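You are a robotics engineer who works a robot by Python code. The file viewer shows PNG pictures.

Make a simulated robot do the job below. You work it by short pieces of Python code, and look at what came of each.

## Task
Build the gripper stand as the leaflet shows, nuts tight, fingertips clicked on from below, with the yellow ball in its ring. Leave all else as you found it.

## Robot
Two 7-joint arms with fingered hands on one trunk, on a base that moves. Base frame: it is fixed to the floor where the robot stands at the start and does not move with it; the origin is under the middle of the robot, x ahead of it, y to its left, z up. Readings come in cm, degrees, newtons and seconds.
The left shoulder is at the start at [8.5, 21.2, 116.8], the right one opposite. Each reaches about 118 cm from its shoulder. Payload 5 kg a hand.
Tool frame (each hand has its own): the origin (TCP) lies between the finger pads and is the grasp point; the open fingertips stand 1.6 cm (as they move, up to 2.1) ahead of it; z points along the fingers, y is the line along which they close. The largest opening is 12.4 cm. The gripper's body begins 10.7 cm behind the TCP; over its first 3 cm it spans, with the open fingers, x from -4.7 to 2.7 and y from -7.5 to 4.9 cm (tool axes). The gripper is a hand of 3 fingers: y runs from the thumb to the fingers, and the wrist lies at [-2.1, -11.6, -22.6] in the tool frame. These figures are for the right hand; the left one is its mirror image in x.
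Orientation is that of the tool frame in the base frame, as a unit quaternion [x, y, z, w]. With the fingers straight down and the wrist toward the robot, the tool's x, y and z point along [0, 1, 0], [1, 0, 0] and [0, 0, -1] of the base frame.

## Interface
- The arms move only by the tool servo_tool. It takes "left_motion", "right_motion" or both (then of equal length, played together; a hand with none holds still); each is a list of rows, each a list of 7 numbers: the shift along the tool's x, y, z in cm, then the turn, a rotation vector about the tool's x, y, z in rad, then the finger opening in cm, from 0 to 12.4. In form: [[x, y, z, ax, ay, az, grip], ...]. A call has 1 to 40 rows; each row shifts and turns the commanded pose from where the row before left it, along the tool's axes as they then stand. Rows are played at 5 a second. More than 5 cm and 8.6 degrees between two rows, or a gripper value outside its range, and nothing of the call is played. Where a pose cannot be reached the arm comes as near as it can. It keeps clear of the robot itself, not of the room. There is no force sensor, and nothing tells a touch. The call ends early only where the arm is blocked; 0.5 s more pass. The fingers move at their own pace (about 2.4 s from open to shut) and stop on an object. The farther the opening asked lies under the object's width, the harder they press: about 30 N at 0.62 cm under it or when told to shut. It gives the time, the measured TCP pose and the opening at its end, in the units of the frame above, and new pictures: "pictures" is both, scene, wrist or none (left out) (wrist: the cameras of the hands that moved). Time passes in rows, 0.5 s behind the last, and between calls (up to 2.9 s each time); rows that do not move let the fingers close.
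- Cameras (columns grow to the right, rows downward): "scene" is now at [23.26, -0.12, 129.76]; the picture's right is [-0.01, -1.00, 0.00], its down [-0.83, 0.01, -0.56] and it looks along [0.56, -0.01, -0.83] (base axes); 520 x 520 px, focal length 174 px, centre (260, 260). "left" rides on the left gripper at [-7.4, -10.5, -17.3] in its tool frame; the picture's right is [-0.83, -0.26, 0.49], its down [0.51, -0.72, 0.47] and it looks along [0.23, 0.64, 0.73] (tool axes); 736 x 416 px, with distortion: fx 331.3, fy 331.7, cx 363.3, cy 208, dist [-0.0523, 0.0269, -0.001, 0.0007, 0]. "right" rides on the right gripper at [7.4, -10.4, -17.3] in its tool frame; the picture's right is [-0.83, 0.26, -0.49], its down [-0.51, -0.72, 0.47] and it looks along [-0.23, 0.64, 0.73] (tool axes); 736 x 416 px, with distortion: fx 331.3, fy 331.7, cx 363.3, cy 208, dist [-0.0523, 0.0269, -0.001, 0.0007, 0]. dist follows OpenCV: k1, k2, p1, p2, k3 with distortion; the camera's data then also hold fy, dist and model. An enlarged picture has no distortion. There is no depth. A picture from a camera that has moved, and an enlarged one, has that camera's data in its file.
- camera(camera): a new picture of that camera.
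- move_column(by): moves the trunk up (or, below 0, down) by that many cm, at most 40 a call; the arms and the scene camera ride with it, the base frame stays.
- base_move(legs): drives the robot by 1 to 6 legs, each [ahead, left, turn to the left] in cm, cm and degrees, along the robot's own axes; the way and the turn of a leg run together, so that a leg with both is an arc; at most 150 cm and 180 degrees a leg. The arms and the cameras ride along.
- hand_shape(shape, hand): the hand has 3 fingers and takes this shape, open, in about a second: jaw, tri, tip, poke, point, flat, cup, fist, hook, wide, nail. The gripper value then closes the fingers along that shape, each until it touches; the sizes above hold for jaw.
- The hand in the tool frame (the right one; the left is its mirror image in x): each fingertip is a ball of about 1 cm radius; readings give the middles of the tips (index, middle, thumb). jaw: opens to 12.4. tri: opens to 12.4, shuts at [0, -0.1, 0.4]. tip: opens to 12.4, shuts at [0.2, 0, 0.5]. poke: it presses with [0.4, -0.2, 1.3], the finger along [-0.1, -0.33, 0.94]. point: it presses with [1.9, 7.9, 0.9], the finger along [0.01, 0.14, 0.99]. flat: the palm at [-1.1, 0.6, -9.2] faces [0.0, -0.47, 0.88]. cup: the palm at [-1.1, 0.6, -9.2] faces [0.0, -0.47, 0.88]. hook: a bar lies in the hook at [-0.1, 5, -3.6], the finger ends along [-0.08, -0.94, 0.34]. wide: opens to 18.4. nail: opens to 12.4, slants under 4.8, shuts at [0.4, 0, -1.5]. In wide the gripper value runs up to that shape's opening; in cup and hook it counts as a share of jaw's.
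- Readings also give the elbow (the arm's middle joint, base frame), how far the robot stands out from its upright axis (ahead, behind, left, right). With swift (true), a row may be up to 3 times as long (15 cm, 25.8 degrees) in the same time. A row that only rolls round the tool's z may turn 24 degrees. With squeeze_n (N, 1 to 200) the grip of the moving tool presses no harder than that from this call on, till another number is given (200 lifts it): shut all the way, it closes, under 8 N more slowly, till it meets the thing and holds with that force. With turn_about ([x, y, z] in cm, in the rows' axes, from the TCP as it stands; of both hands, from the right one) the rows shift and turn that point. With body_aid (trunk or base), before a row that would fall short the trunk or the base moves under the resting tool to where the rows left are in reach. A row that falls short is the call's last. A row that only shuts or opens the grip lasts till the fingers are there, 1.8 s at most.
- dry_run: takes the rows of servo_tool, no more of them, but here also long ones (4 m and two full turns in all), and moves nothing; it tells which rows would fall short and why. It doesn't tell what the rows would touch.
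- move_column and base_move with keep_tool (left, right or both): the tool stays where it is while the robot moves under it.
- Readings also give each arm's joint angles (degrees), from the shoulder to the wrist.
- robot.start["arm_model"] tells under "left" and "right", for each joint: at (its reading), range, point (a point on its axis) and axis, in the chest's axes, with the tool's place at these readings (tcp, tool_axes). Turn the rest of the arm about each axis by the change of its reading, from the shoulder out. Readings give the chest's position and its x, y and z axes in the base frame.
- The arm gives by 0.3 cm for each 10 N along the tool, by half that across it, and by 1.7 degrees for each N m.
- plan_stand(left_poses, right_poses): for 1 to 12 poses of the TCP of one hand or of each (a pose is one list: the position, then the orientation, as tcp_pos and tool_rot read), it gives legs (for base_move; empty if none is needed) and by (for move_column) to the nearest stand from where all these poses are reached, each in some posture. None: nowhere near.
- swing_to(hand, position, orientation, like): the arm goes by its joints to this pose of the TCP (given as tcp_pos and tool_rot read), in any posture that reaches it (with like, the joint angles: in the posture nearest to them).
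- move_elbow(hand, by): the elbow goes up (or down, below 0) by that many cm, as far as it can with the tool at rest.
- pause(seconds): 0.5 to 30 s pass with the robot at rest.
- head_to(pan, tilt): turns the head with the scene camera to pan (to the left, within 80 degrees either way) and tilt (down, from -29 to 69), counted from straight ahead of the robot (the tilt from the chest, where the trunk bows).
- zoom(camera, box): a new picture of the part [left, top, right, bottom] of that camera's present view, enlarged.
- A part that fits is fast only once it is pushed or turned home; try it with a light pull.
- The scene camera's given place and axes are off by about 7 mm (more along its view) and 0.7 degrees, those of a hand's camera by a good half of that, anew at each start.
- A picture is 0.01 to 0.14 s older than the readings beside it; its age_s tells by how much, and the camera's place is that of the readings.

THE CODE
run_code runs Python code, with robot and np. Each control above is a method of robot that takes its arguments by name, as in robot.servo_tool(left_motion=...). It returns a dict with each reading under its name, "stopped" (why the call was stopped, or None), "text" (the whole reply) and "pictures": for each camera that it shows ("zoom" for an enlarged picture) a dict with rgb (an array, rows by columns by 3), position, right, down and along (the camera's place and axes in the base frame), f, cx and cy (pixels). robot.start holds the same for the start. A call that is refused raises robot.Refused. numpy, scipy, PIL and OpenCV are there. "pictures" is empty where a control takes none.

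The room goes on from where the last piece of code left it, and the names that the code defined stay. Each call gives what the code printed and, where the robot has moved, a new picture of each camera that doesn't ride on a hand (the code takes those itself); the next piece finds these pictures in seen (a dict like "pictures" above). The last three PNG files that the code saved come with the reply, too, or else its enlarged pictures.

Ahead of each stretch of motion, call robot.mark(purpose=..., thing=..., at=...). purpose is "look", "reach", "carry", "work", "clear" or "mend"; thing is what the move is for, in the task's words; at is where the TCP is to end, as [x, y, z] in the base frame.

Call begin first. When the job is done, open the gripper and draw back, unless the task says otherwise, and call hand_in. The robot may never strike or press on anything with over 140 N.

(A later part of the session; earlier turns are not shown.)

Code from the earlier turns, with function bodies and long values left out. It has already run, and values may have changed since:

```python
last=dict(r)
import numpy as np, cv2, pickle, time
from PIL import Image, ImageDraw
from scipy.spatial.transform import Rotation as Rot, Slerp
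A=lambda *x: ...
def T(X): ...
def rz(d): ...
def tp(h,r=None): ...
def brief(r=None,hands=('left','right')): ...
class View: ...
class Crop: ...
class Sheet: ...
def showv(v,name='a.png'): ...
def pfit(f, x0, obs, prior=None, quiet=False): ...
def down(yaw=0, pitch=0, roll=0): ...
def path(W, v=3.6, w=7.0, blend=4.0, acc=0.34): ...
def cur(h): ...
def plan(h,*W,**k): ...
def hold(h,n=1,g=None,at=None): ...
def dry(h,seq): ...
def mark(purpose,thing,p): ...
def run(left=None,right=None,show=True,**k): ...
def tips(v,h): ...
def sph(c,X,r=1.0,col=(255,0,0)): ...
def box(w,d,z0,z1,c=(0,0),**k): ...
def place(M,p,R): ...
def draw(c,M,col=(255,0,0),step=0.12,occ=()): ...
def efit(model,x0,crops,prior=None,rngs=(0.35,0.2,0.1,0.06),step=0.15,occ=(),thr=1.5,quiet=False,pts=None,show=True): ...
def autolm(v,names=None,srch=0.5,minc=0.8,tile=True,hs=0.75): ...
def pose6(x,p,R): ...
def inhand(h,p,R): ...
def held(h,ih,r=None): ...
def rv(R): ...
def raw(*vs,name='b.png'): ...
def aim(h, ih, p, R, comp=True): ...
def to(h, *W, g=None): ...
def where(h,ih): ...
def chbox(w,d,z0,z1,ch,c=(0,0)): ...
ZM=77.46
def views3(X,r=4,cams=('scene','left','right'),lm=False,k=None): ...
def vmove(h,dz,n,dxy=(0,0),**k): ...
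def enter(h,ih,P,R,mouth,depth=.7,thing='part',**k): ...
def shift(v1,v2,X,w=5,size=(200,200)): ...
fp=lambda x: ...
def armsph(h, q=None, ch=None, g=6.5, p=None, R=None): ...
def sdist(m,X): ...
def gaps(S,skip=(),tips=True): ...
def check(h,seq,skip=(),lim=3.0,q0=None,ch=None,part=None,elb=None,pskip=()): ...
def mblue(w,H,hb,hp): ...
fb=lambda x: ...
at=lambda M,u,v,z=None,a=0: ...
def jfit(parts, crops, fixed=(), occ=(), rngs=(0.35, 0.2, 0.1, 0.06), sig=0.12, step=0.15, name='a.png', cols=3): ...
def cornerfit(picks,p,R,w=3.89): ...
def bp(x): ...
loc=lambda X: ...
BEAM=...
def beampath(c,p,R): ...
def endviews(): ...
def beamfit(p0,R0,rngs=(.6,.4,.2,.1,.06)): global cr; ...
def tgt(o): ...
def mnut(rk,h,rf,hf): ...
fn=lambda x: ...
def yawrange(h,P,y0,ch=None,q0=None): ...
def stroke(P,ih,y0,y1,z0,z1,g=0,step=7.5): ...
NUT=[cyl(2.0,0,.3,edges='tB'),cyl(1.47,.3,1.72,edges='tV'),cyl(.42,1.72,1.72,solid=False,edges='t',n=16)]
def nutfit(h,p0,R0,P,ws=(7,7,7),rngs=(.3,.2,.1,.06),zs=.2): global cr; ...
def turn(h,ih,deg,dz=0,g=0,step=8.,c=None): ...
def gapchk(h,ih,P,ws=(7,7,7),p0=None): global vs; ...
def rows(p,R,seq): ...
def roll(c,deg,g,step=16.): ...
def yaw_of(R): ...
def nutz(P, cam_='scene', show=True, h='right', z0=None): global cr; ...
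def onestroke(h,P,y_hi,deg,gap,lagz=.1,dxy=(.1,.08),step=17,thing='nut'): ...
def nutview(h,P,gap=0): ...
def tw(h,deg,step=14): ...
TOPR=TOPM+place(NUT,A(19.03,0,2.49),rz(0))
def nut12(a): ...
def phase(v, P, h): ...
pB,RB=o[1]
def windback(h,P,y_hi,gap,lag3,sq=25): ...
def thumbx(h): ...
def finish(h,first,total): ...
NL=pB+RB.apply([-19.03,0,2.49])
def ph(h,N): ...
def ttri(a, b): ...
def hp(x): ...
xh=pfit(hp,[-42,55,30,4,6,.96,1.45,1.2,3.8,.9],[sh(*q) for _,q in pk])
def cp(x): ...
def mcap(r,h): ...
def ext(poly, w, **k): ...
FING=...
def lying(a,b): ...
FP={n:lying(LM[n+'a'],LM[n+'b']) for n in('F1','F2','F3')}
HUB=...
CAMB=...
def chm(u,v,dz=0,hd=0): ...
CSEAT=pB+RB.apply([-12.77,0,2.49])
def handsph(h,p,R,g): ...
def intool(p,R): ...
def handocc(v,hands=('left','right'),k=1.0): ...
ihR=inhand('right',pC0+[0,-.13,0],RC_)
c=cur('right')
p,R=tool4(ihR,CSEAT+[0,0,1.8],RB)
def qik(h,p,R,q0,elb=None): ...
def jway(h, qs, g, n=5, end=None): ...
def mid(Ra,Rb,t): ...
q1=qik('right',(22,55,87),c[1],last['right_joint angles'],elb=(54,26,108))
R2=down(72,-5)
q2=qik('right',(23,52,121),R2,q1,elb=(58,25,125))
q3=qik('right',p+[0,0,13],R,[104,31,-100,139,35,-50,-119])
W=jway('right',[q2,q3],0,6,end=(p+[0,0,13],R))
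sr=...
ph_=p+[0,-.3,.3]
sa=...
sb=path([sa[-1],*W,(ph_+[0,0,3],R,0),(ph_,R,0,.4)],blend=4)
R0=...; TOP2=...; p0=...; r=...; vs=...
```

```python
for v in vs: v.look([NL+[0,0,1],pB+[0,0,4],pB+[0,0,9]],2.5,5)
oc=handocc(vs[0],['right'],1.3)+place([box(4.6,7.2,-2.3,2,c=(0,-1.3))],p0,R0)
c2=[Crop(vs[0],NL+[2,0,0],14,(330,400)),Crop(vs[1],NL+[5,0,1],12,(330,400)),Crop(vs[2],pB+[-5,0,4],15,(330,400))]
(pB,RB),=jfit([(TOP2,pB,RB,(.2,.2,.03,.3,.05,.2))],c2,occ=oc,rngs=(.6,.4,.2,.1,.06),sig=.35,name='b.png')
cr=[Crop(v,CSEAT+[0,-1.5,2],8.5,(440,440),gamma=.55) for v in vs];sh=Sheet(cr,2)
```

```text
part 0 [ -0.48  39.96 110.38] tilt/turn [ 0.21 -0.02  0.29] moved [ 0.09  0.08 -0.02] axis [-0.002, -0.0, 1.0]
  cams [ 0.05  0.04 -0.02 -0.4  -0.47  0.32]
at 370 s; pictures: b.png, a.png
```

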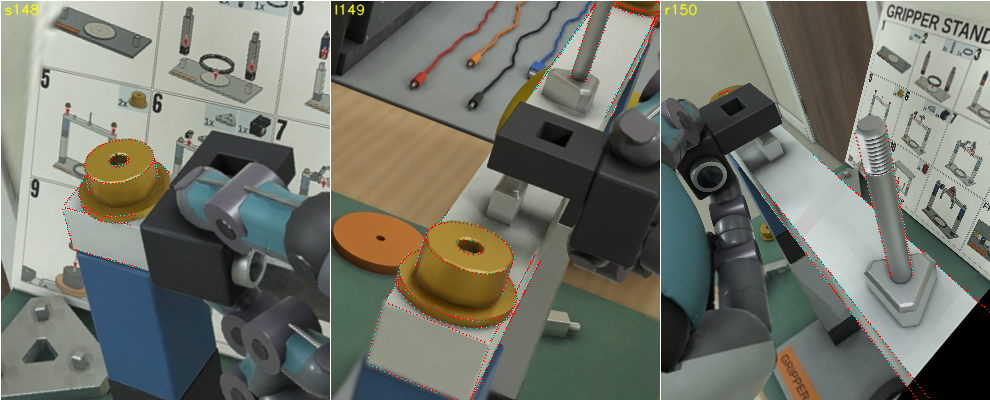

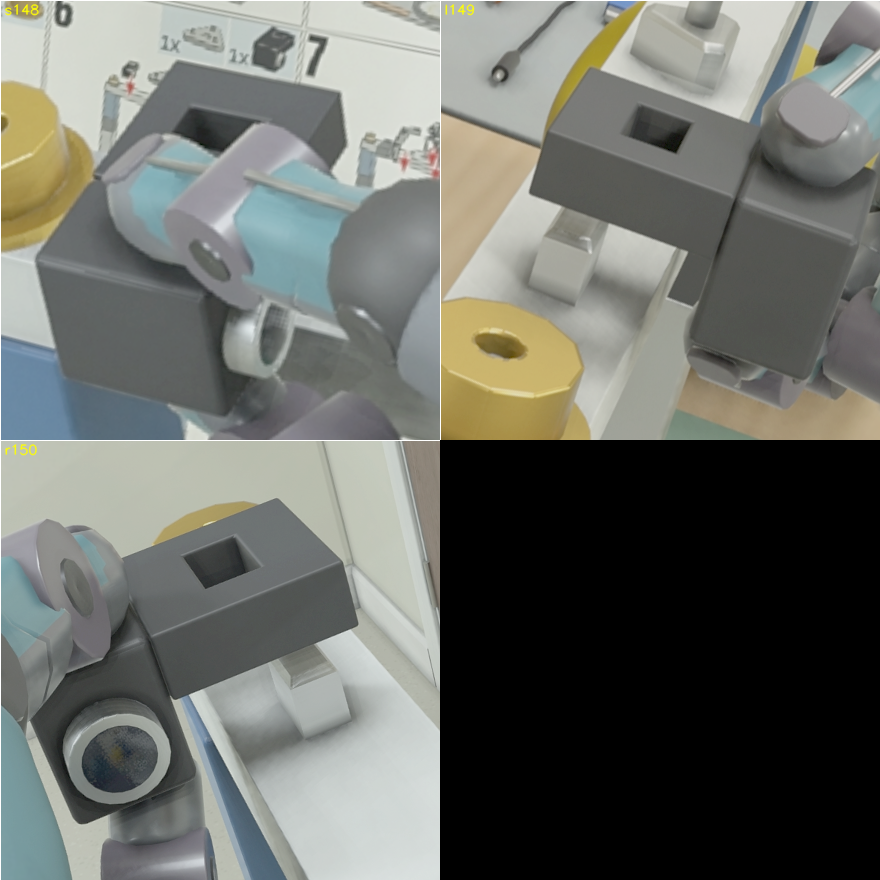

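```python
lib18=r'''
def ptfit(picks,p,R,sig=(1,1,1,10,10,10),sheet=None):
    s_=sheet or sh
    f=lambda x:[pose6(x,p,R)[1].apply(A(l))+pose6(x,p,R)[0] for l,_ in picks]
    x=pfit(f,np.zeros(6),[s_(*q) for _,q in picks],prior=lambda x:x/A(sig));return pose6(x,p,R)
'''
open('lib18.py','w').write(lib18);exec(lib18)
a_,y1,y0,yb,t,bt=1.725,1.77,-1.93,-4.23,1.38,-1.78
pk=[((-a_,y1,t),(177,60)),((a_,y1,t),(340,91)),((-a_,yb,t),(37,262)),((a_,yb,t),(204,299)),((-a_,yb,bt),(63,377)),((a_,yb,bt),(225,418)),((-.83,.53,t),(188,106)),
((-a_,y1,t),(552,133)),((a_,y1,t),(590,67)),((-a_,y1,0),(530,193)),((-a_,y0,t),(733,197)),((-a_,y0,0),(715,258)),((-a_,yb,t),(856,243)),((-a_,yb,bt),(808,380)),((-a_,y0,bt),(693,341)),((-.83,.53,t),(623,133)),((.83,.53,t),(641,103)),((.83,-.53,t),(692,121)),((-.83,-.53,t),(680,153)),
((a_,y1,t),(344,562)),((-a_,y1,t),(278,498)),((a_,y1,0),(358,627)),((a_,y0,t),(152,637)),((a_,y0,0),(174,699)),((a_,y0,bt),(199,783)),((a_,yb,bt),(80,825)),((.83,.53,t),(263,567)),((-.83,.53,t),(238,535)),((-.83,-.53,t),(182,555)),((.83,-.53,t),(205,589))]
pp,Rp=ptfit(pk,p0,R0);CSEAT=pB+RB.apply([-12.77,0,2.49])
pg,_=ptfit([((-.8,.5,0),(528,287)),((-.8,-.5,0),(576,304)),((.8,.5,0),(351,720)),((.8,-.5,0),(305,738))],CSEAT,RB,(1,1,1,.1,.1,.1))
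print(pp-pg,rv(Rp*RB.inv()))
```

```text
x [-0.36 -0.34  0.4   0.32 -0.06  0.79] 
 sd [0.02 0.01 0.01 0.23 0.36 0.23] 
 err [0.08 0.14 0.2  0.16 0.03 0.07 0.09 0.12 0.02 0.02 0.2  0.1  0.16 0.07 0.08 0.02 0.03 0.01 0.1  0.06 0.09 0.03 0.14 0.16 0.03 0.14 0.08 0.13 0.1  0.06]
x [-0.12 -0.01  0.1  -0.   -0.    0.  ] 
 sd [0.03 0.02 0.02 0.1  0.1  0.1 ] 
 err [0.02 0.01 0.01 0.03]
[-0.04 -0.91  2.39] [-0.08  0.17  0.88]
at 370 s; pictures: none, as the robot has not moved
```

```python
ihR=inhand('right',pp,Rp)
a,Ra=aim('right',ihR,pg+[0,-.4,1.35],RB);b,Rb_=aim('right',ihR,pg+[0,-.03,1.28],RB)
mark('carry','camera block',b);run(right=to('right',(a,Ra,3),(b,Rb_,2)));print(held('right',ihR)[0]-pg)
def camfit():
    global vs,cr
    vs=views3([CSEAT+[0,-1,1.5]],5,k=5)
    for v in vs[1:2]: v.look(NL+[0,0,1],2.5,5)
    cr=[Crop(v,CSEAT+[d,-1,1.5],w,(440,440),gamma=.55) for v,d,w in zip(vs,(-2,-1,0),(13,9,9))]
    return jfit([(CAMB,*held('right',ihR),(.4,.4,.4,2,2,3)),(TOP2,pB,RB,(.15,.15,.03,.3,.05,.2))],cr,occ=handocc(vs[0],['right'],1.1),rngs=(.35,.2,.1,.06),sig=.3,step=.08,cols=2)
PEGC=[box(1.6,1.0,2.49,3.35,c=(-12.77,0),edges='bV'),box(1.3,.7,3.35,3.5,c=(-12.77,0),edges='')]
o=camfit();print('block-peg',o[0][0]-(o[1][0]+o[1][1].apply([-12.77,0,2.49])),rv(o[0][1]*o[1][1].inv()))
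```

```text
stopped: None | t 371.1 base [-0.42, -13.25, 54.6] trunk [-51.0, 5.4]
  right [-12.62  36.73 113.91] y [0.005, 0.003, -1.0] z [-0.91, 0.414, -0.003] w 2.51 tip elb [ 50.  34. 119.] J [89, 31, -84, 139, 40, -60, -133]
   err right (array([ 0.06, -0.33,  0.19]), array([-0.  ,  0.06,  0.34]))
[-0.25 -0.08  1.5 ]
  part 0 [-13.39  39.82 114.29] tilt/turn [ 1.81 -1.26 -0.33] moved [ 0.24  0.05 -0.16] axis [-0.027, -0.035, 0.999]
  part 1 [ -0.43  40.06 110.36] tilt/turn [-0.15 -0.02  0.05] moved [ 0.05  0.1  -0.02] axis [-0.002, 0.002, 1.0]
  cams [ 0.13  0.14 -0.1  -0.5  -0.14  0.61]
block-peg [-0.19 -0.14  1.46] [ 2.14 -1.39 -0.42]
at 371 s; pictures: scene, a.png
```

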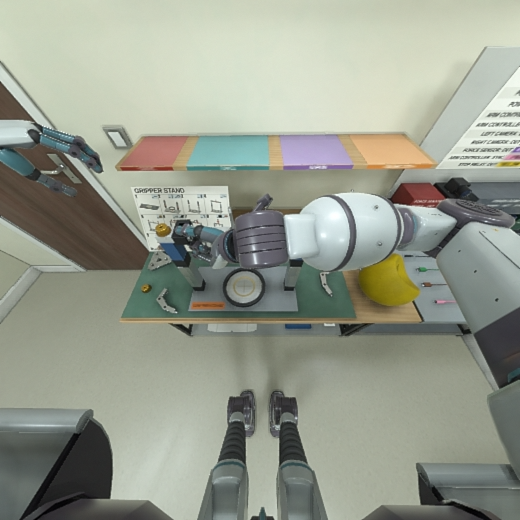

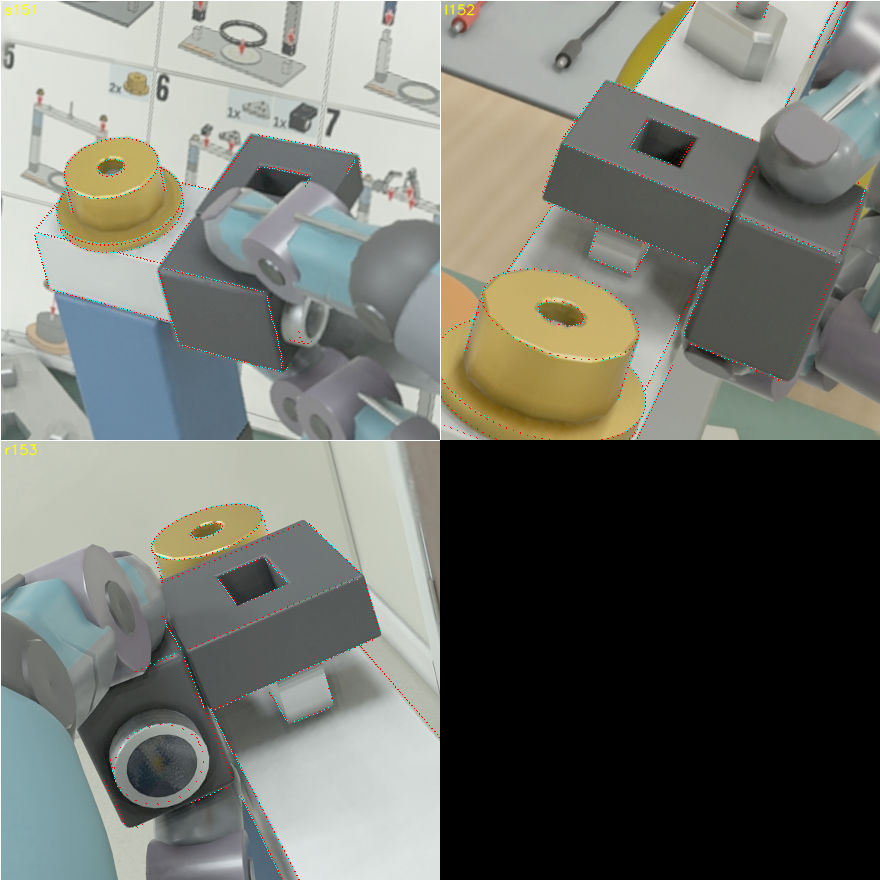

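```python
pB,RB=o[1];CSEAT=pB+RB.apply([-12.77,0,2.49]);ihR=inhand('right',o[0][0],mid(o[0][1],RB,.4))
ok=enter('right',ihR,CSEAT+[0,-.02,0],RB,1.0,depth=.55,thing='camera block')
o=camfit();print('block-peg',o[0][0]-(o[1][0]+o[1][1].apply([-12.77,0,2.49])),rv(o[0][1]*o[1][1].inv()))
```

```text
entered: part-seat [0.14 0.08 0.26] [ 0.   -0.09 -0.23] err [ 0.18 -0.25  0.  ] [ 0.   -0.03  0.11] lag change -0.19 w 2.52
  part 0 [-13.29  40.03 113.16] tilt/turn [ 0.35 -0.51 -0.37] moved [-0.23  0.01  0.07] axis [-0.013, -0.004, 1.0]
  part 1 [ -0.5   40.09 110.35] tilt/turn [ 0.04 -0.01 -0.11] moved [-0.08  0.03 -0.01] axis [-0.002, 0.002, 1.0]
  cams [ 0.17  0.08 -0.17 -0.19 -0.13  0.48]
block-peg [-0.02  0.02  0.35] [ 0.31 -0.59 -0.5 ]
at 373 s; pictures: scene, a.png
```

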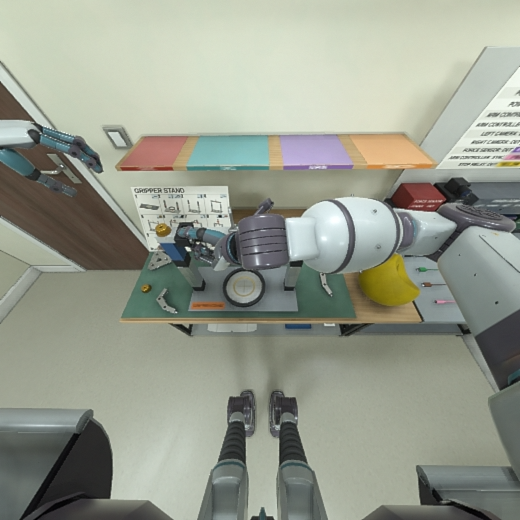

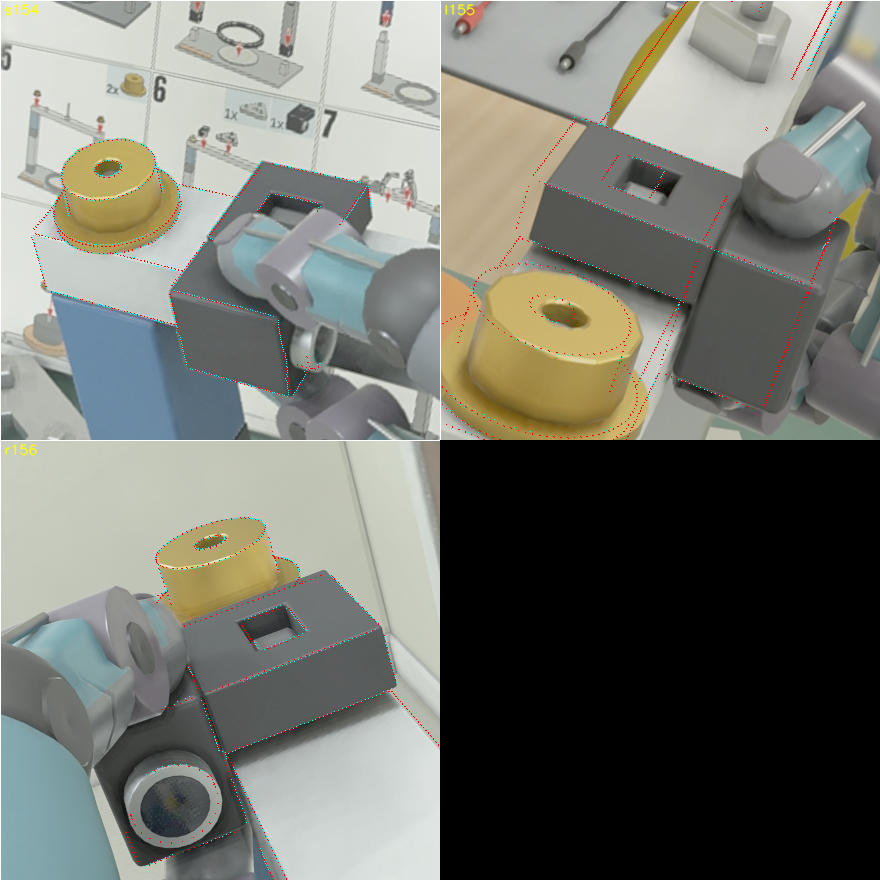

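```python
mark('work','camera block',cur('right')[0]-[0,0,.5])
vmove('right',-.52,3,(-.08,-.03))
c=cur('right')
s=to('right',(c[0]+[0,0,.12],c[1],1));s+=hold('right',1,5.6,at=s[-1]);s+=path([s[-1],(s[-1][0]+[2.5,-5,0],c[1],5.6,.6)])
check('right',s,lim=3);dry('right',s)
mark('clear','camera block',s[-1][0]);run(right=s)
vs=views3([CSEAT+[0,-1,1]],5,k=5)
cr=[Crop(v,CSEAT+[d,-1,1],w,(440,440),gamma=.55) for v,d,w in zip(vs,(-2,-1,0),(13,9,11))]
o=jfit([(CAMB,CSEAT,RB,(.3,.3,.3,3,3,3)),(TOP2,pB,RB,(.2,.2,.03,.3,.05,.2))],cr,occ=handocc(vs[0],['right'],1.1),rngs=(.6,.35,.2,.1,.06),sig=.3,step=.08,cols=2)
print('block-peg',o[0][0]-(o[1][0]+o[1][1].apply([-12.77,0,2.49])),rv(o[0][1]*o[1][1].inv()))
```

```text
right tcp [-12.36  36.82 112.31] err [ 0.19 -0.33  0.06] [ 0.07 -0.08  0.19] w 2.57
right 6 rows ikerr 2.1 end J [  96.   34.  -94.  144.   33.  -57. -121.] elb [ 52.  34. 123.] | gaps: beam -0.4(tip@0)
right 6 rows: right hand would fall short: row 5, 6 (row 5: joint 4 at its end (1 is at the shoulder); short by 0.6 cm and 0.0 degrees; the last pose is in reach with the trunk moved by 5.0 cm; with body_aid the robot looks for a place from which the rows are in reach)
right fingertips at the last pose, as now bent (base frame): [[10.2, 32.2, 110.3], [12.8, 25.0, 112.8], [10.2, 32.0, 114.9]]
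stopped: None | t 376.2 base [-0.42, -13.25, 54.6] trunk [-51.0, 5.4]
  right [-10.53  33.09 112.44] y [-0.008, -0.019, -1.0] z [-0.911, 0.411, -0.0] w 5.57 tip elb [ 51.  32. 117.] J [86, 33, -85, 144, 36, -62, -130]
   err right (array([-0.47,  0.95,  0.07]), array([ 0.  , -0.03,  0.27]))
  part 0 [-13.13  39.8  112.74] tilt/turn [-1.14 -0.8  -1.25] moved [ 0.07 -0.16 -0.09] axis [-0.016, 0.022, 1.0]
  part 1 [ -0.37  39.9  110.36] tilt/turn [ 0.14  0.02 -0.15] moved [ 0.06 -0.16 -0.01] axis [-0.002, 0.0, 1.0]
  cams [ 0.03  0.14  0.   -0.32  0.03  0.44]
block-peg [ 0.02 -0.02 -0.08] [-1.27 -0.82 -1.11]
at 376 s; pictures: scene, a.png
```

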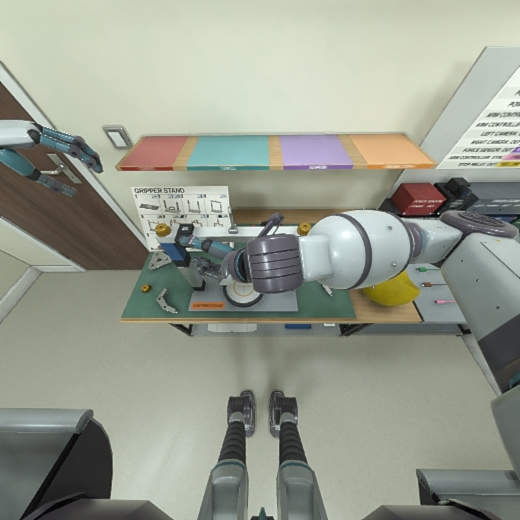

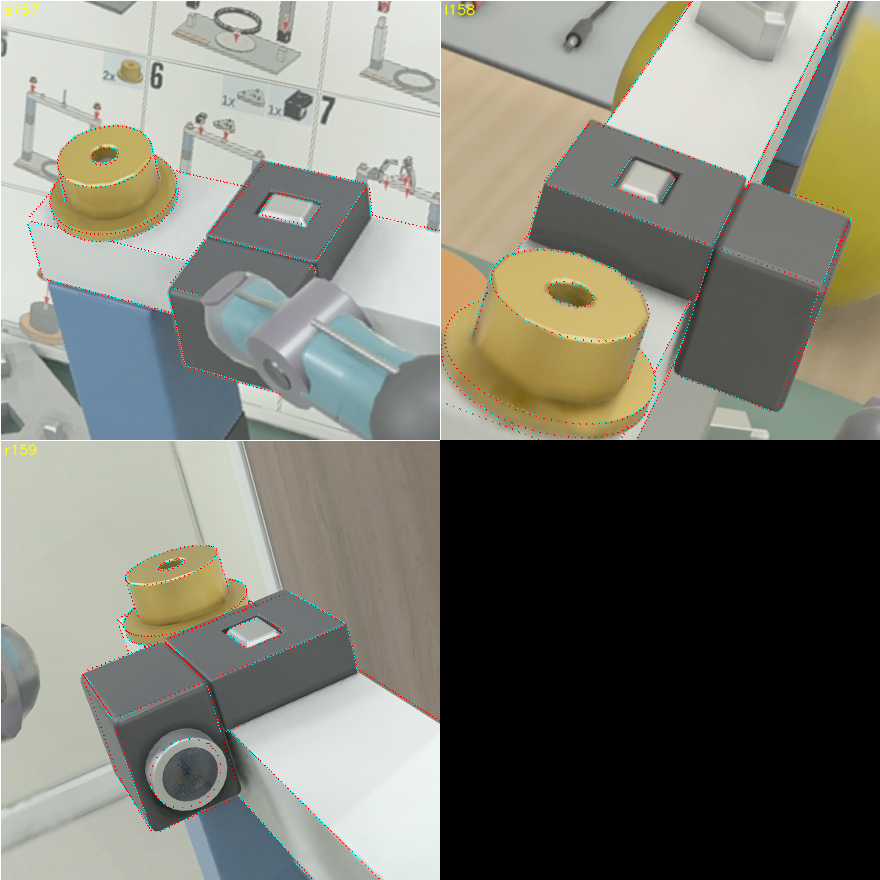

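```python
CMD.pop('right');pB,RB=o[1]
OBST['beam']=place(TOPR[:6]+TOPR[-3:-1]+place(NUT[:2],A(-19.03,0,2.49),rz(0))+place(CAMB[:3],A(-12.77,0,2.49),rz(0)),pB,RB)
c=cur('right');Rw=down(66,32);pw=A(36,50,122)
qa=qik('right',(-13,35,128),c[1],last['right_joint angles']);qb=qik('right',(26,51,124),down(68,18),q2,elb=(60,22,125));print(qa,qb)
W=jway('right',[qa,qb],5.6,6,end=((26,51,124),down(68,18)))
sr=plan('right',(A(-11.3,33.3,120),c[1],5.6,.7),(A(-13,35,128),c[1],5.6),*W,(pw,Rw,5.6),blend=4)
check('right',sr,lim=4);dry('right',sr)
pH0,RH0=A(xh[0],xh[1],ZM),rz(xh[2])
ihH=(A(.35,.88,1.3),Rot.identity());Rg=down(-30.05,1.3);g8=pH0-down(-30.05).apply(ihH[0]);print(g8)
sl=plan('left',(g8+[-1,-3,24],Rg,11.4),(g8+[0,0,10],Rg,11.4),(g8+[0,0,3.5],Rg,11.4,.7),blend=5)
check('left',sl+[(g8,Rg,11.3)],lim=4);dry('left',sl)
```

```text
[ 118.11   30.23  -86.85  140.38   58.76  -53.48 -119.72] [ 72.77  57.98 -32.   114.72 103.06 -69.72 -20.46]
right 35 rows ikerr 0.8 end J [ 67.  79. -41. 112. 135. -48. -52.] elb [ 75.   3. 127.] | gaps: beam 1.1(tip@2)
right 35 rows: right hand would fall short: row 2 (row 2: joint 4 at its end (1 is at the shoulder); short by 1.1 cm and 0.0 degrees; another posture of the arm reaches the last pose; with body_aid the robot looks for a place from which the rows are in reach)
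right fingertips at the last pose, as now bent (base frame): [[56.5, 23.3, 123.5], [61.2, 18.0, 126.5], [59.9, 17.6, 119.5]]
[-42.62  53.12  78.76]
left 15 rows ikerr 0.0 end J [ 75.  75. -89.  91.  98. -23. -26.] elb [-59.   7. 124.] | gaps: leaflet -0.4(tip@14), hub 0.5(tip@14), table 1.5(thumb@14)
left 14 rows: every row is in reach
left fingertips at the last pose, as now bent (base frame): [[0.7, 69.3, 81.9], [-0.3, 71.5, 81.9], [-8.7, 66.0, 81.8]]
at 376 s; pictures: scene
```

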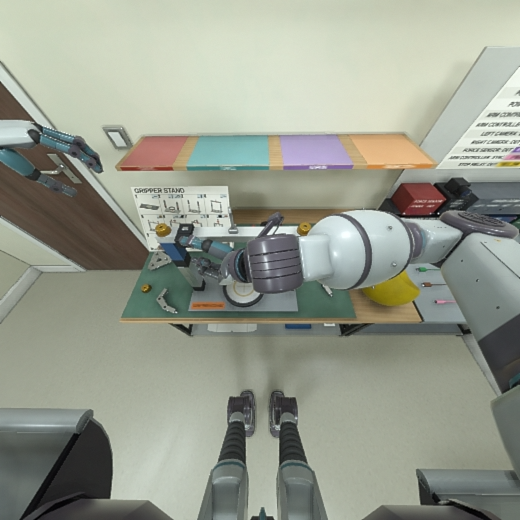

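```python
import re
def resync(h):
    r=robot.dry_run(**{h+'_motion':[[0,0,0,0,0,0,float(GRIP[h])]]});m=re.search(r'base frame\): (\[\[.*\]\])',r['text'])
    F=np.array([T(x) for x in eval(m.group(1))]);p,R=tp(h);d=(F-(R.apply(np.array(last[h+'_fingertips']))+p)).mean(0);print('aim - measured',d);CMD[h]=(p+d,R)
resync('right');c=cur('right')
qa=qik('right',(-15.5,35,128),c[1],last['right_joint angles'])
W=jway('right',[qa,qb],5.6,6,end=((26,51,124),down(68,18)))
sr=plan('right',(A(-13.5,33.1,113.2),c[1],5.6,.7),(A(-16.5,33.3,120),c[1],5.6,.8),(A(-15.5,35,128),c[1],5.6),*W,(pw,Rw,5.6),blend=3)
check('right',sr,lim=4);dry('right',sr)
```

```text
aim - measured [-0.03  0.12 -0.04]
right 36 rows ikerr 0.0 end J [ 66.  79. -39. 112. 135. -48. -52.] elb [ 75.   4. 127.] | gaps: beam 1.2(tip@2)
right 36 rows: every row is in reach
right fingertips at the last pose, as now bent (base frame): [[56.5, 23.1, 123.5], [61.2, 17.9, 126.6], [59.9, 17.5, 119.5]]
at 376 s; pictures: scene
```

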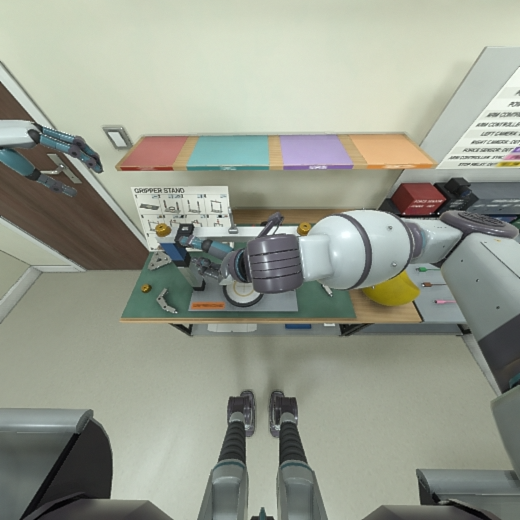

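```python
mark('reach','hub',g8);run(left=sl,right=sr)
v=View('left');v.look(pH0+[0,0,1],7,3);autolm(v,['leafnutC','leafnutR','nutA','F1a','F1b','cross']);raw(v)
cr=[Crop(v,pH0+[0,1,1],16,(600,600))]
x=efit(lambda x:place(HUB,pH0+[x[0],x[1],0],rz(x[2])*RH0),[0,0,0],cr,occ=handocc(v,['left'],1.2),prior=lambda x:x/A(.5,.5,1))
p,R=tp('left');sph(cr[0],tips(v,'left')+(g8-p),col=(255,255,0));sh=Sheet(cr);print(last['left_fingertips'])
```

```text
stopped: None | t 383.7 base [-0.42, -13.25, 54.6] trunk [-51.0, 5.4]
  left [-42.66  53.19  82.35] y [0.507, 0.862, 0.025] z [0.015, 0.021, -1.0] w 11.47 jaw elb [-60.   8. 129.] J [100, 76, -115, 94, 106, -20, -28]
  right [ 36.18  50.12 122.01] y [-0.773, 0.345, 0.533] z [-0.488, 0.214, -0.846] w 5.58 tip elb [ 73.   5. 120.] J [50, 71, -17, 112, 125, -55, -44]
   err left (array([-0.04,  0.07,  0.09]), array([ 0.06, -0.21, -0.41]))
   err right (array([0.18, 0.12, 0.01]), array([-0.06,  0.26,  0.04]))
l160 
x [-0.04 -0.13  0.14] 
 sd [0.01 0.01 0.2 ] n 253 inl 0.79
[[-0.88, 6.72, 0.49], [1.48, 6.53, 0.54], [0.02, -6.86, 0.4]]
at 384 s; pictures: scene, b.png, a.png
```

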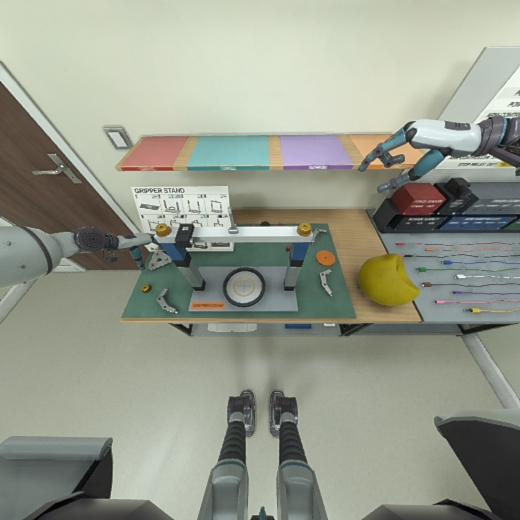

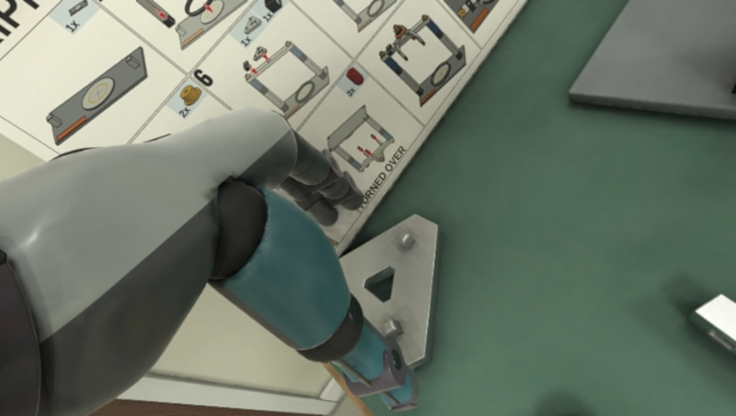

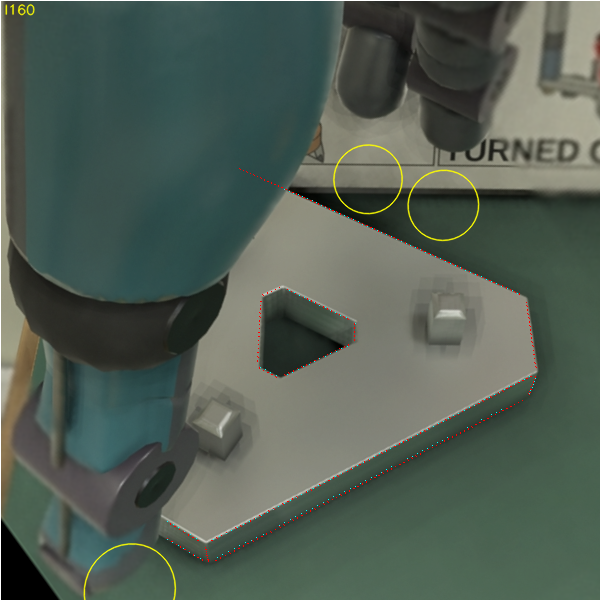

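```python
import glob
src={}
for f in sorted(glob.glob('lib*.py'),key=lambda s:int(''.join(c for c in s if c.isdigit()) or 0)):
    t=open(f).read()
    import ast
    for n in ast.parse(t).body:
        if isinstance(n,(ast.FunctionDef,ast.ClassDef)): src[n.name]=(f,ast.get_source_segment(t,n))
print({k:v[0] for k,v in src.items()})
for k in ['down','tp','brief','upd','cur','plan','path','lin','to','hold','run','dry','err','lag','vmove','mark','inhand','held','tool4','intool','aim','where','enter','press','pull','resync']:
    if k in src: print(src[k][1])
```

```text
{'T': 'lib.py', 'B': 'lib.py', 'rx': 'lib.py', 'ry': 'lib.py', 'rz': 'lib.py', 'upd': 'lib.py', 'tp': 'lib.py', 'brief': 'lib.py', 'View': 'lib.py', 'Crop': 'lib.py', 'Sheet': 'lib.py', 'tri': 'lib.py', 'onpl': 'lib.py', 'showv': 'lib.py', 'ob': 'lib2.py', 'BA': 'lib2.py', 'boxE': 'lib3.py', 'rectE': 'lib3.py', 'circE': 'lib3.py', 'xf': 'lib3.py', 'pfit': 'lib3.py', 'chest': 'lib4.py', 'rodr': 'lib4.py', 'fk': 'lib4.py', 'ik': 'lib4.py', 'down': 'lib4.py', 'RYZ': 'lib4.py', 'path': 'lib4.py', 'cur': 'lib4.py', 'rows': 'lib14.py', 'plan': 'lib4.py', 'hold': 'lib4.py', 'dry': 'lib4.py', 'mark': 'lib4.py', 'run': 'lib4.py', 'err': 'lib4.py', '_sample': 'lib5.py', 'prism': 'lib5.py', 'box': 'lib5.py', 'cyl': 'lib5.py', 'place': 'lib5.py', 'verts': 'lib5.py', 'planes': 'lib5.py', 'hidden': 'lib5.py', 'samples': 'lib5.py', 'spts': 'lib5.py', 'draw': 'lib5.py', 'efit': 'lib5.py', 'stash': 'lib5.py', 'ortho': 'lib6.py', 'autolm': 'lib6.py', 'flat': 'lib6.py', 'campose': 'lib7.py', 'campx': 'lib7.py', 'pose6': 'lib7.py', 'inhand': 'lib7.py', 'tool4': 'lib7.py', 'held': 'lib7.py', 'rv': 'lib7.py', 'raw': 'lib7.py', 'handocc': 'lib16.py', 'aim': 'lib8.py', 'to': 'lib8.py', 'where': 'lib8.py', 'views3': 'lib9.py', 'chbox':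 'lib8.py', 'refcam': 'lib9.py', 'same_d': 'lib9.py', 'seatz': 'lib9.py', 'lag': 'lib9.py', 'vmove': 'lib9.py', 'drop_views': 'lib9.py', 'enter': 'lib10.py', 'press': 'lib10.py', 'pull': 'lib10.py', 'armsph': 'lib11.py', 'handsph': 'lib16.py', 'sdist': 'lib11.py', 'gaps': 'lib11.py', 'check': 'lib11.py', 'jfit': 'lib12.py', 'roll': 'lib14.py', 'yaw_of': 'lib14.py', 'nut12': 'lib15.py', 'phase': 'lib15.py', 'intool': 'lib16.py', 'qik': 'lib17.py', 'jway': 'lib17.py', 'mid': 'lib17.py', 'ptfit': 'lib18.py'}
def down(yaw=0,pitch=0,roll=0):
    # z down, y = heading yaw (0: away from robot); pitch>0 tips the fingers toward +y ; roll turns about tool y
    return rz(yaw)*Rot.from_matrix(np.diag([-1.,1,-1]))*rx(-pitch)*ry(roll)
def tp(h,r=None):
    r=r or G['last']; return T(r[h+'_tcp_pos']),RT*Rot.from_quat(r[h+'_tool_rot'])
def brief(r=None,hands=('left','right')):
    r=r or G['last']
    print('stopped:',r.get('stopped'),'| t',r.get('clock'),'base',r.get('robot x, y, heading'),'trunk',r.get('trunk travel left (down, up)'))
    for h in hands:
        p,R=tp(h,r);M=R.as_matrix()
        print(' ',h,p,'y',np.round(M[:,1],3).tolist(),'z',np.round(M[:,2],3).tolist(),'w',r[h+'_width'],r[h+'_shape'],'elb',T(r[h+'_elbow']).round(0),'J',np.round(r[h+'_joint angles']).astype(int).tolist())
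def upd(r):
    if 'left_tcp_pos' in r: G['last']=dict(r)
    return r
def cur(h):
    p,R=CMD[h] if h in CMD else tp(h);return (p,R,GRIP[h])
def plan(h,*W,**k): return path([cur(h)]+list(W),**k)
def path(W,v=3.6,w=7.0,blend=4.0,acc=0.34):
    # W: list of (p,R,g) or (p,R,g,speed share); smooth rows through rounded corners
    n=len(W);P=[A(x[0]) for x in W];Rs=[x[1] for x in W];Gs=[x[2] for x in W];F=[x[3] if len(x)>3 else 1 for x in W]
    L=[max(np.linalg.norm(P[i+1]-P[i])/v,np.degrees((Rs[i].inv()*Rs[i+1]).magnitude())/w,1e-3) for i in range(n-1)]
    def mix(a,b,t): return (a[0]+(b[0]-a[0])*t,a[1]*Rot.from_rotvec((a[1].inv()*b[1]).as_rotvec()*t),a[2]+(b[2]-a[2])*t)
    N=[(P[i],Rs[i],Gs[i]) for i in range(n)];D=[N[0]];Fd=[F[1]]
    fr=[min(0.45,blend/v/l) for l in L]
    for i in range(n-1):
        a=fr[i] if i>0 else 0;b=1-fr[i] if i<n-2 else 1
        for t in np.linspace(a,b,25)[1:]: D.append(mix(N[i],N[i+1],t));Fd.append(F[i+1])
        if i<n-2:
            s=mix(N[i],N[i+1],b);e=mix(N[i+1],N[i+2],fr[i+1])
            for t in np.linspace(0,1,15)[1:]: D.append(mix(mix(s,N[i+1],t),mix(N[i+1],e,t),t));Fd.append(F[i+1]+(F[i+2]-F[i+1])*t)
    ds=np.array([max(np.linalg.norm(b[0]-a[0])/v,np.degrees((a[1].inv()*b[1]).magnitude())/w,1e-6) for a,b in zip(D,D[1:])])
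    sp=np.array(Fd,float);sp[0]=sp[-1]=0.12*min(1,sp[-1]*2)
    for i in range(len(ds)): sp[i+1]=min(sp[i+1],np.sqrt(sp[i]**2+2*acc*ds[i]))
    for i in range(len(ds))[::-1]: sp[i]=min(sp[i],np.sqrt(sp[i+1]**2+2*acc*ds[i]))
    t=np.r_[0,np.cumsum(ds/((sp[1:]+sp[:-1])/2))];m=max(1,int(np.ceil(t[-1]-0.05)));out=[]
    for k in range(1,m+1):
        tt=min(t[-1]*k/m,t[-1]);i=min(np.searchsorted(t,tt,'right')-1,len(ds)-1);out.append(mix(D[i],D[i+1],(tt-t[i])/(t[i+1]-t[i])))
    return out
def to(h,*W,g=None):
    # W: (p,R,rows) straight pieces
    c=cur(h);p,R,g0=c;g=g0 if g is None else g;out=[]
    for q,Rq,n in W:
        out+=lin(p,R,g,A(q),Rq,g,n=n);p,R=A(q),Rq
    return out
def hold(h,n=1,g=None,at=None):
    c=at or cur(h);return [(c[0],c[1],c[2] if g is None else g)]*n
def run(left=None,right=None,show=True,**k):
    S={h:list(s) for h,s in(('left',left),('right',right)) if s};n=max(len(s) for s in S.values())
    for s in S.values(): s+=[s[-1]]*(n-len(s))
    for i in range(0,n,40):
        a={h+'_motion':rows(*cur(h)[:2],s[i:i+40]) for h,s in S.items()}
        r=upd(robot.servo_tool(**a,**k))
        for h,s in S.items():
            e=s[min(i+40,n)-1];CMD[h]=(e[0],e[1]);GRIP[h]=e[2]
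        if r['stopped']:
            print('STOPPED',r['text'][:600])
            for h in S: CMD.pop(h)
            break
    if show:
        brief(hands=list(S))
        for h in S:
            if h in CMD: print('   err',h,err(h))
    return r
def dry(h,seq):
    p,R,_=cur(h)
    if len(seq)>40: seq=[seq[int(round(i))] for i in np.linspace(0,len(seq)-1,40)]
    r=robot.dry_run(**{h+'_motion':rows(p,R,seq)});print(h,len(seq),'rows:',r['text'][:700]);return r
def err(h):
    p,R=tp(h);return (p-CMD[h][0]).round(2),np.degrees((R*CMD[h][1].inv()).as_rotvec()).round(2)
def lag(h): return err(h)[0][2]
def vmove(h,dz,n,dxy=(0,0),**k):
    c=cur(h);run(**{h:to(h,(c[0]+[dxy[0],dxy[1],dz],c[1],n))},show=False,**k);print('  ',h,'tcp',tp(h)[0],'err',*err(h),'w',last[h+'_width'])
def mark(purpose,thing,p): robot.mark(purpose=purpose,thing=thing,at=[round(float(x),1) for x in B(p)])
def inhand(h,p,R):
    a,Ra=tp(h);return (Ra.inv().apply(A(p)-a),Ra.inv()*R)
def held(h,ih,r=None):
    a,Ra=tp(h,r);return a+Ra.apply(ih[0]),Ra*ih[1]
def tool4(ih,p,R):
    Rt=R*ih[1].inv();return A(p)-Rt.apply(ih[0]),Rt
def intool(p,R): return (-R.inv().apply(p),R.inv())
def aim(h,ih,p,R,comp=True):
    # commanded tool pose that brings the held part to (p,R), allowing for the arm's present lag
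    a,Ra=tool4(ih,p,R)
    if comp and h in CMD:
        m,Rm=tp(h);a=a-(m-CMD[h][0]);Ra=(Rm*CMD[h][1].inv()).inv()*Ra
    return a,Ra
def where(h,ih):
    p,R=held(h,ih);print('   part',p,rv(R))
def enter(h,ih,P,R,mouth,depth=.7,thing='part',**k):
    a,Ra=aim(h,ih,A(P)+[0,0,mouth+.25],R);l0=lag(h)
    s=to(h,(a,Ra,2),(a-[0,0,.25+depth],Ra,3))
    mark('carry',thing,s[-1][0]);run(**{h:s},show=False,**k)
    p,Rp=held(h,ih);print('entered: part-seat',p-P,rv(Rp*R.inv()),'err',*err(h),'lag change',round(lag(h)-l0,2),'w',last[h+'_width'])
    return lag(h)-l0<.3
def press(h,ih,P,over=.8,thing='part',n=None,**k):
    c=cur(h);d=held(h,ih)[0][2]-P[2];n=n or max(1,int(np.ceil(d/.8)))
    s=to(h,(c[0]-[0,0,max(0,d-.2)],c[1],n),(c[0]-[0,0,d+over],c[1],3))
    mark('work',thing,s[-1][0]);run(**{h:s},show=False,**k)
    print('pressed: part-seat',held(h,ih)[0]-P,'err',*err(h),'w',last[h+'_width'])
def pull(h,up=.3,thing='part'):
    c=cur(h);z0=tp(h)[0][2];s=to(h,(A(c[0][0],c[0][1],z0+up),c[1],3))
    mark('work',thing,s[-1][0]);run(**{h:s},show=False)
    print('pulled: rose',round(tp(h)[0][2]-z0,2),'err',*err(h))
at 384 s; pictures: none, as the robot has not moved
```

```python
print(sorted(glob.glob('*.png')))
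brief()
vs=[View(c) for c in ('scene','left','right')]
showv(vs[0],'a.png');raw(vs[1],vs[2],name='b.png')
print(HUB);print(FING)
print({k:v for k,v in FP.items()})
print(last['text'][:3000])
```

```text
['a.png', 'b.png', 'c.png', 'l.png', 'r.png', 's3.png', 'z.png']
stopped: None | t 383.7 base [-0.42, -13.25, 54.6] trunk [-51.0, 5.4]
  left [-42.66  53.19  82.35] y [0.507, 0.862, 0.025] z [0.015, 0.021, -1.0] w 11.47 jaw elb [-60.   8. 129.] J [100, 76, -115, 94, 106, -20, -28]
  right [ 36.18  50.12 122.01] y [-0.773, 0.345, 0.533] z [-0.488, 0.214, -0.846] w 5.58 tip elb [ 73.   5. 120.] J [50, 71, -17, 112, 125, -55, -44]
[{'poly': array([[ 1.19,  6.  ],
       [-1.19,  6.  ],
       [-5.79, -1.97],
       [-4.6 , -4.03],
       [ 4.6 , -4.03],
       [ 5.79, -1.97]]), 'z0': 0, 'z1': 1.2, 'p': array([0., 0., 0.]), 'R': Rotation.from_matrix(array([[1., 0., 0.],
                            [0., 1., 0.],
                            [0., 0., 1.]])), 'smooth': False, 'edges': 'all', 'solid': True, 'r': 0}, {'poly': array([[ 0.31,  1.46],
       [-0.31,  1.46],
       [-1.42, -0.46],
       [-1.11, -1.  ],
       [ 1.11, -1.  ],
       [ 1.42, -0.46]]), 'z0': 1.2, 'z1': 1.2, 'p': array([0., 0., 0.]), 'R': Rotation.from_matrix(array([[1., 0., 0.],
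                            [0., 1., 0.],
                            [0., 0., 1.]])), 'smooth': False, 'edges': 't', 'solid': False, 'r': 0}, {'poly': array([[-0.4,  3.3],
       [ 0.4,  3.3],
       [ 0.4,  4.1],
       [-0.4,  4.1]]), 'z0': 1.2, 'z1': 2.2, 'p': array([0., 0., 0.]), 'R': Rotation.from_matrix(array([[1., 0., 0.],
                            [0., 1., 0.],
                            [0., 0., 1.]])), 'smooth': False, 'edges': '', 'solid': True, 'r': 0}, {'poly': array([[-0.4,  3.3],
       [ 0.4,  3.3],
       [ 0.4,  4.1],
       [-0.4,  4.1]]), 'z0': 1.2, 'z1': 2.2, 'p': array([0., 0., 0.]), 'R': Rotation.from_matrix(array([[-0.5 , -0.87,  0.  ],
                            [ 0.87, -0.5 ,  0.  ],
                            [ 0.  ,  0.  ,  1.  ]])), 'smooth': False, 'edges': '', 'solid': True, 'r': 0}, {'poly': array([[-0.4,  3.3],
       [ 0.4,  3.3],
       [ 0.4,  4.1],
       [-0.4,  4.1]]), 'z0': 1.2, 'z1': 2.2, 'p': array([0., 0., 0.]), 'R': Rotation.from_matrix(array([[-0.5 ,  0.87,  0.  ],
                            [-0.87, -0.5 ,  0.  ],
                            [ 0.  ,  0.  ,  1.  ]])), 'smooth': False, 'edges': '', 'solid': True, 'r': 0}]
[{'poly': array([[-1.3 ,  0.  ],
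       [ 2.33,  0.  ],
       [ 2.33,  1.3 ],
       [-1.3 ,  1.3 ]]), 'z0': -0.9, 'z1': 0.9, 'p': array([0., 0., 0.]), 'R': Rotation.from_matrix(array([[ 1.,  0.,  0.],
                            [ 0.,  0., -1.],
                            [ 0.,  1.,  0.]])), 'smooth': False, 'edges': 'TBV', 'solid': True, 'r': 0}, {'poly': array([[ 2.33,  1.3 ],
       [ 2.33, -0.46],
       [ 4.66, -4.36],
       [ 6.47, -3.84],
       [ 4.03,  1.3 ]]), 'z0': -0.9, 'z1': 0.9, 'p': array([0., 0., 0.]), 'R': Rotation.from_matrix(array([[ 1.,  0.,  0.],
                            [ 0.,  0., -1.],
                            [ 0.,  1.,  0.]])), 'smooth': False, 'edges': 'TBV', 'solid': True, 'r': 0}, {'poly': array([[ 4.66, -4.36],
       [ 4.84, -8.52],
       [ 6.3 , -8.52],
       [ 6.47, -3.84]]), 'z0': -0.9, 'z1': 0.9, 'p': array([0., 0., 0.]), 'R': Rotation.from_matrix(array([[ 1.,  0.,  0.],
                            [ 0.,  0., -1.],
                            [ 0.,  1.,  0.]])), 'smooth': False, 'edges': 'TBV', 'solid': True, 'r': 0}, {'poly': array([[ 6.01,  0.  ],
       [ 5.97,  0.17],
       [ 5.87,  0.32],
       [ 5.72,  0.42],
       [ 5.55,  0.46],
       [ 5.38,  0.42],
       [ 5.23,  0.32],
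       [ 5.13,  0.17],
       [ 5.09,  0.  ],
       [ 5.13, -0.17],
       [ 5.23, -0.32],
       [ 5.38, -0.42],
       [ 5.55, -0.46],
       [ 5.72, -0.42],
       [ 5.87, -0.32],
       [ 5.97, -0.17]]), 'z0': -9.7, 'z1': -8.52, 'p': array([0., 0., 0.]), 'R': Rotation.from_matrix(array([[1., 0., 0.],
                            [0., 1., 0.],
                            [0., 0., 1.]])), 'smooth': True, 'edges': 'V', 'solid': True, 'r': 0}, {'poly': array([[ 3.84,  0.31],
       [ 3.8 ,  0.51],
       [ 3.69,  0.68],
       [ 3.52,  0.79],
       [ 3.32,  0.83],
       [ 3.12,  0.79],
       [ 2.95,  0.68],
       [ 2.84,  0.51],
       [ 2.8 ,  0.31],
       [ 2.84,  0.11],
       [ 2.95, -0.06],
       [ 3.12, -0.17],
       [ 3.32, -0.21],
       [ 3.52, -0.17],
       [ 3.69, -0.06],
       [ 3.8 ,  0.11]]), 'z0': -0.9, 'z1': 0.9, 'p': array([0., 0., 0.]), 'R': Rotation.from_matrix(array([[ 1.,  0.,  0.],
                            [ 0.,  0., -1.],
                            [ 0.,  1.,  0.]])), 'smooth': True, 'edges': 'tb', 'solid': True, 'r': 0}, {'poly': array([[ 6.02, -4.05],
       [ 5.98, -3.85],
       [ 5.87, -3.68],
       [ 5.7 , -3.57],
       [ 5.5 , -3.53],
       [ 5.3 , -3.57],
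       [ 5.13, -3.68],
       [ 5.02, -3.85],
       [ 4.98, -4.05],
       [ 5.02, -4.25],
       [ 5.13, -4.42],
       [ 5.3 , -4.53],
       [ 5.5 , -4.57],
       [ 5.7 , -4.53],
       [ 5.87, -4.42],
       [ 5.98, -4.25]]), 'z0': -0.9, 'z1': 0.9, 'p': array([0., 0., 0.]), 'R': Rotation.from_matrix(array([[ 1.,  0.,  0.],
                            [ 0.,  0., -1.],
                            [ 0.,  1.,  0.]])), 'smooth': True, 'edges': 'tb', 'solid': True, 'r': 0}]
{'F1': (array([-33.99,  37.15,  78.36]), Rotation.from_matrix(array([[-0.33,  0.  , -0.94],
                            [-0.94,  0.  ,  0.33],
                            [ 0.  ,  1.  ,  0.  ]]))), 'F2': (array([37.41, 46.7 , 78.36]), Rotation.from_matrix(array([[-0.91,  0.  , -0.42],
                            [-0.42, -0.  ,  0.91],
                            [-0.  ,  1.  ,  0.  ]]))), 'F3': (array([40.25, 72.01, 78.36]), Rotation.from_matrix(array([[-0.98, -0.  ,  0.19],
                            [ 0.19, -0.  ,  0.98],
                            [ 0.  ,  1.  ,  0.  ]])))}
clock: 383.7
left_tcp_pos: [-4.2, 68.05, 82.35]
left_tool_rot: [0.542, 0.84, 0.01, 0.008]
left_width: 11.47
left_shape: jaw
left_fingertips: [[-0.88, 6.72, 0.49], [1.48, 6.53, 0.54], [0.02, -6.86, 0.4]]
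left_joint angles: [99.8, 76.2, -115.3, 93.7, 105.5, -20.2, -27.5]
left_elbow: [-44.07, 40.75, 128.84]
right_tcp_pos: [58.46, 20.1, 122.01]
right_tool_rot: [-0.255, 0.926, 0.267, -0.075]
right_width: 5.58
right_shape: tip
right_fingertips: [[0.01, 3.73, 0.46], [-1.28, -0.33, -5.78], [-0.05, -3.88, 0.42]]
right_joint angles: [49.5, 71.1, -17.2, 112.0, 124.8, -55.4, -44.4]
right_elbow: [62.43, -38.16, 120.36]
left joints allow a turn about the tool's z of: [0.0, 0.0]
right joints allow a turn about the tool's z of: [180.0, -150.0]
trunk travel left (down, up): [-51.0, 5.4]
robot x, y, heading: [-0.42, -13.25, 54.6]
stands out: [73.4, 26.0, 74.5, 75.2]
chest position: [1.04, -11.05, 133.06]
chest axes: [[0.5508, 0.7755, -0.3086], [-0.8152, 0.5792, 0.0002], [0.1789, 0.2514, 0.9512]]
head pan, tilt: [0.1, 56.0]
at 384 s; pictures: a.png, b.png
```

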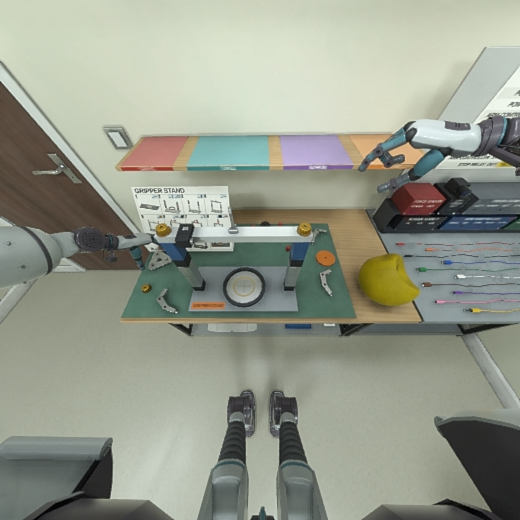

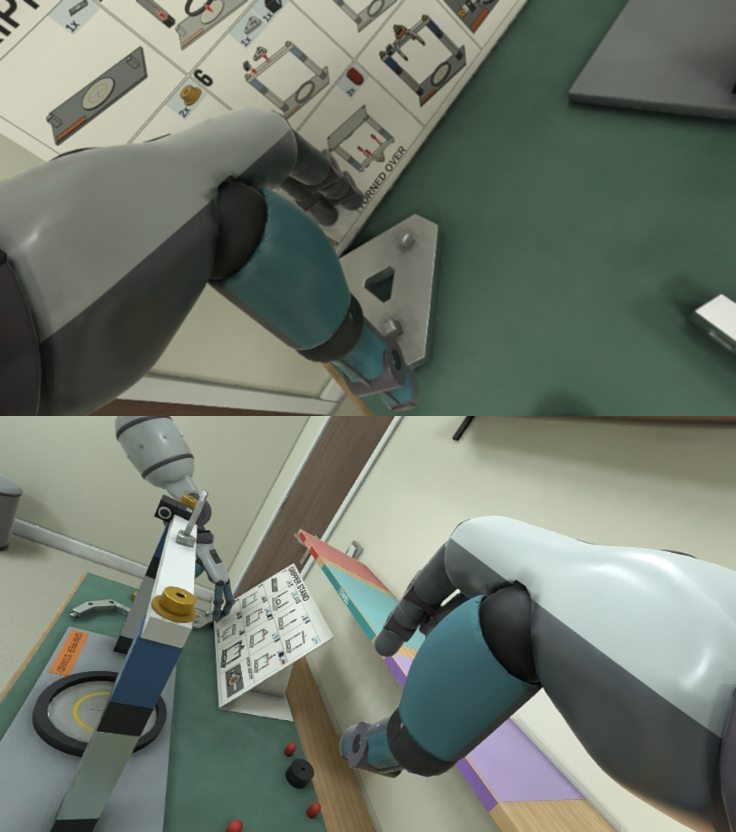

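```python
vl=vs[1];vl.cover([150,0,540,240],k=5)
vsn=vs[0];vsn.cover([125,180,240,260],k=6)
vr=vs[2];vr.cover([200,130,350,300],k=6)
# leaflet plane
n=A(0,-np.cos(np.radians(30)),np.sin(np.radians(30)));up=A(0,np.sin(np.radians(30)),np.cos(np.radians(30)));o=A(-48,60.4,77.5)
def lf(v,u0,u1,w0,w1,s=30):
    uu,ww=np.meshgrid(np.arange(u0,u1,1/s),np.arange(w1,w0,-1/s))
    X=o+uu[...,None]*A(1,0,0)+ww[...,None]*up
    nn=v.norm(X.reshape(-1,3)).reshape(*uu.shape,2)
    return v.sample(nn)
Image.fromarray(lf(vl,6,42,0,20,36)).save('a.png')
Image.fromarray(lf(vr,0,42,0,31,28)).save('b.png')
```

```text
at 384 s; pictures: a.png, b.png
```

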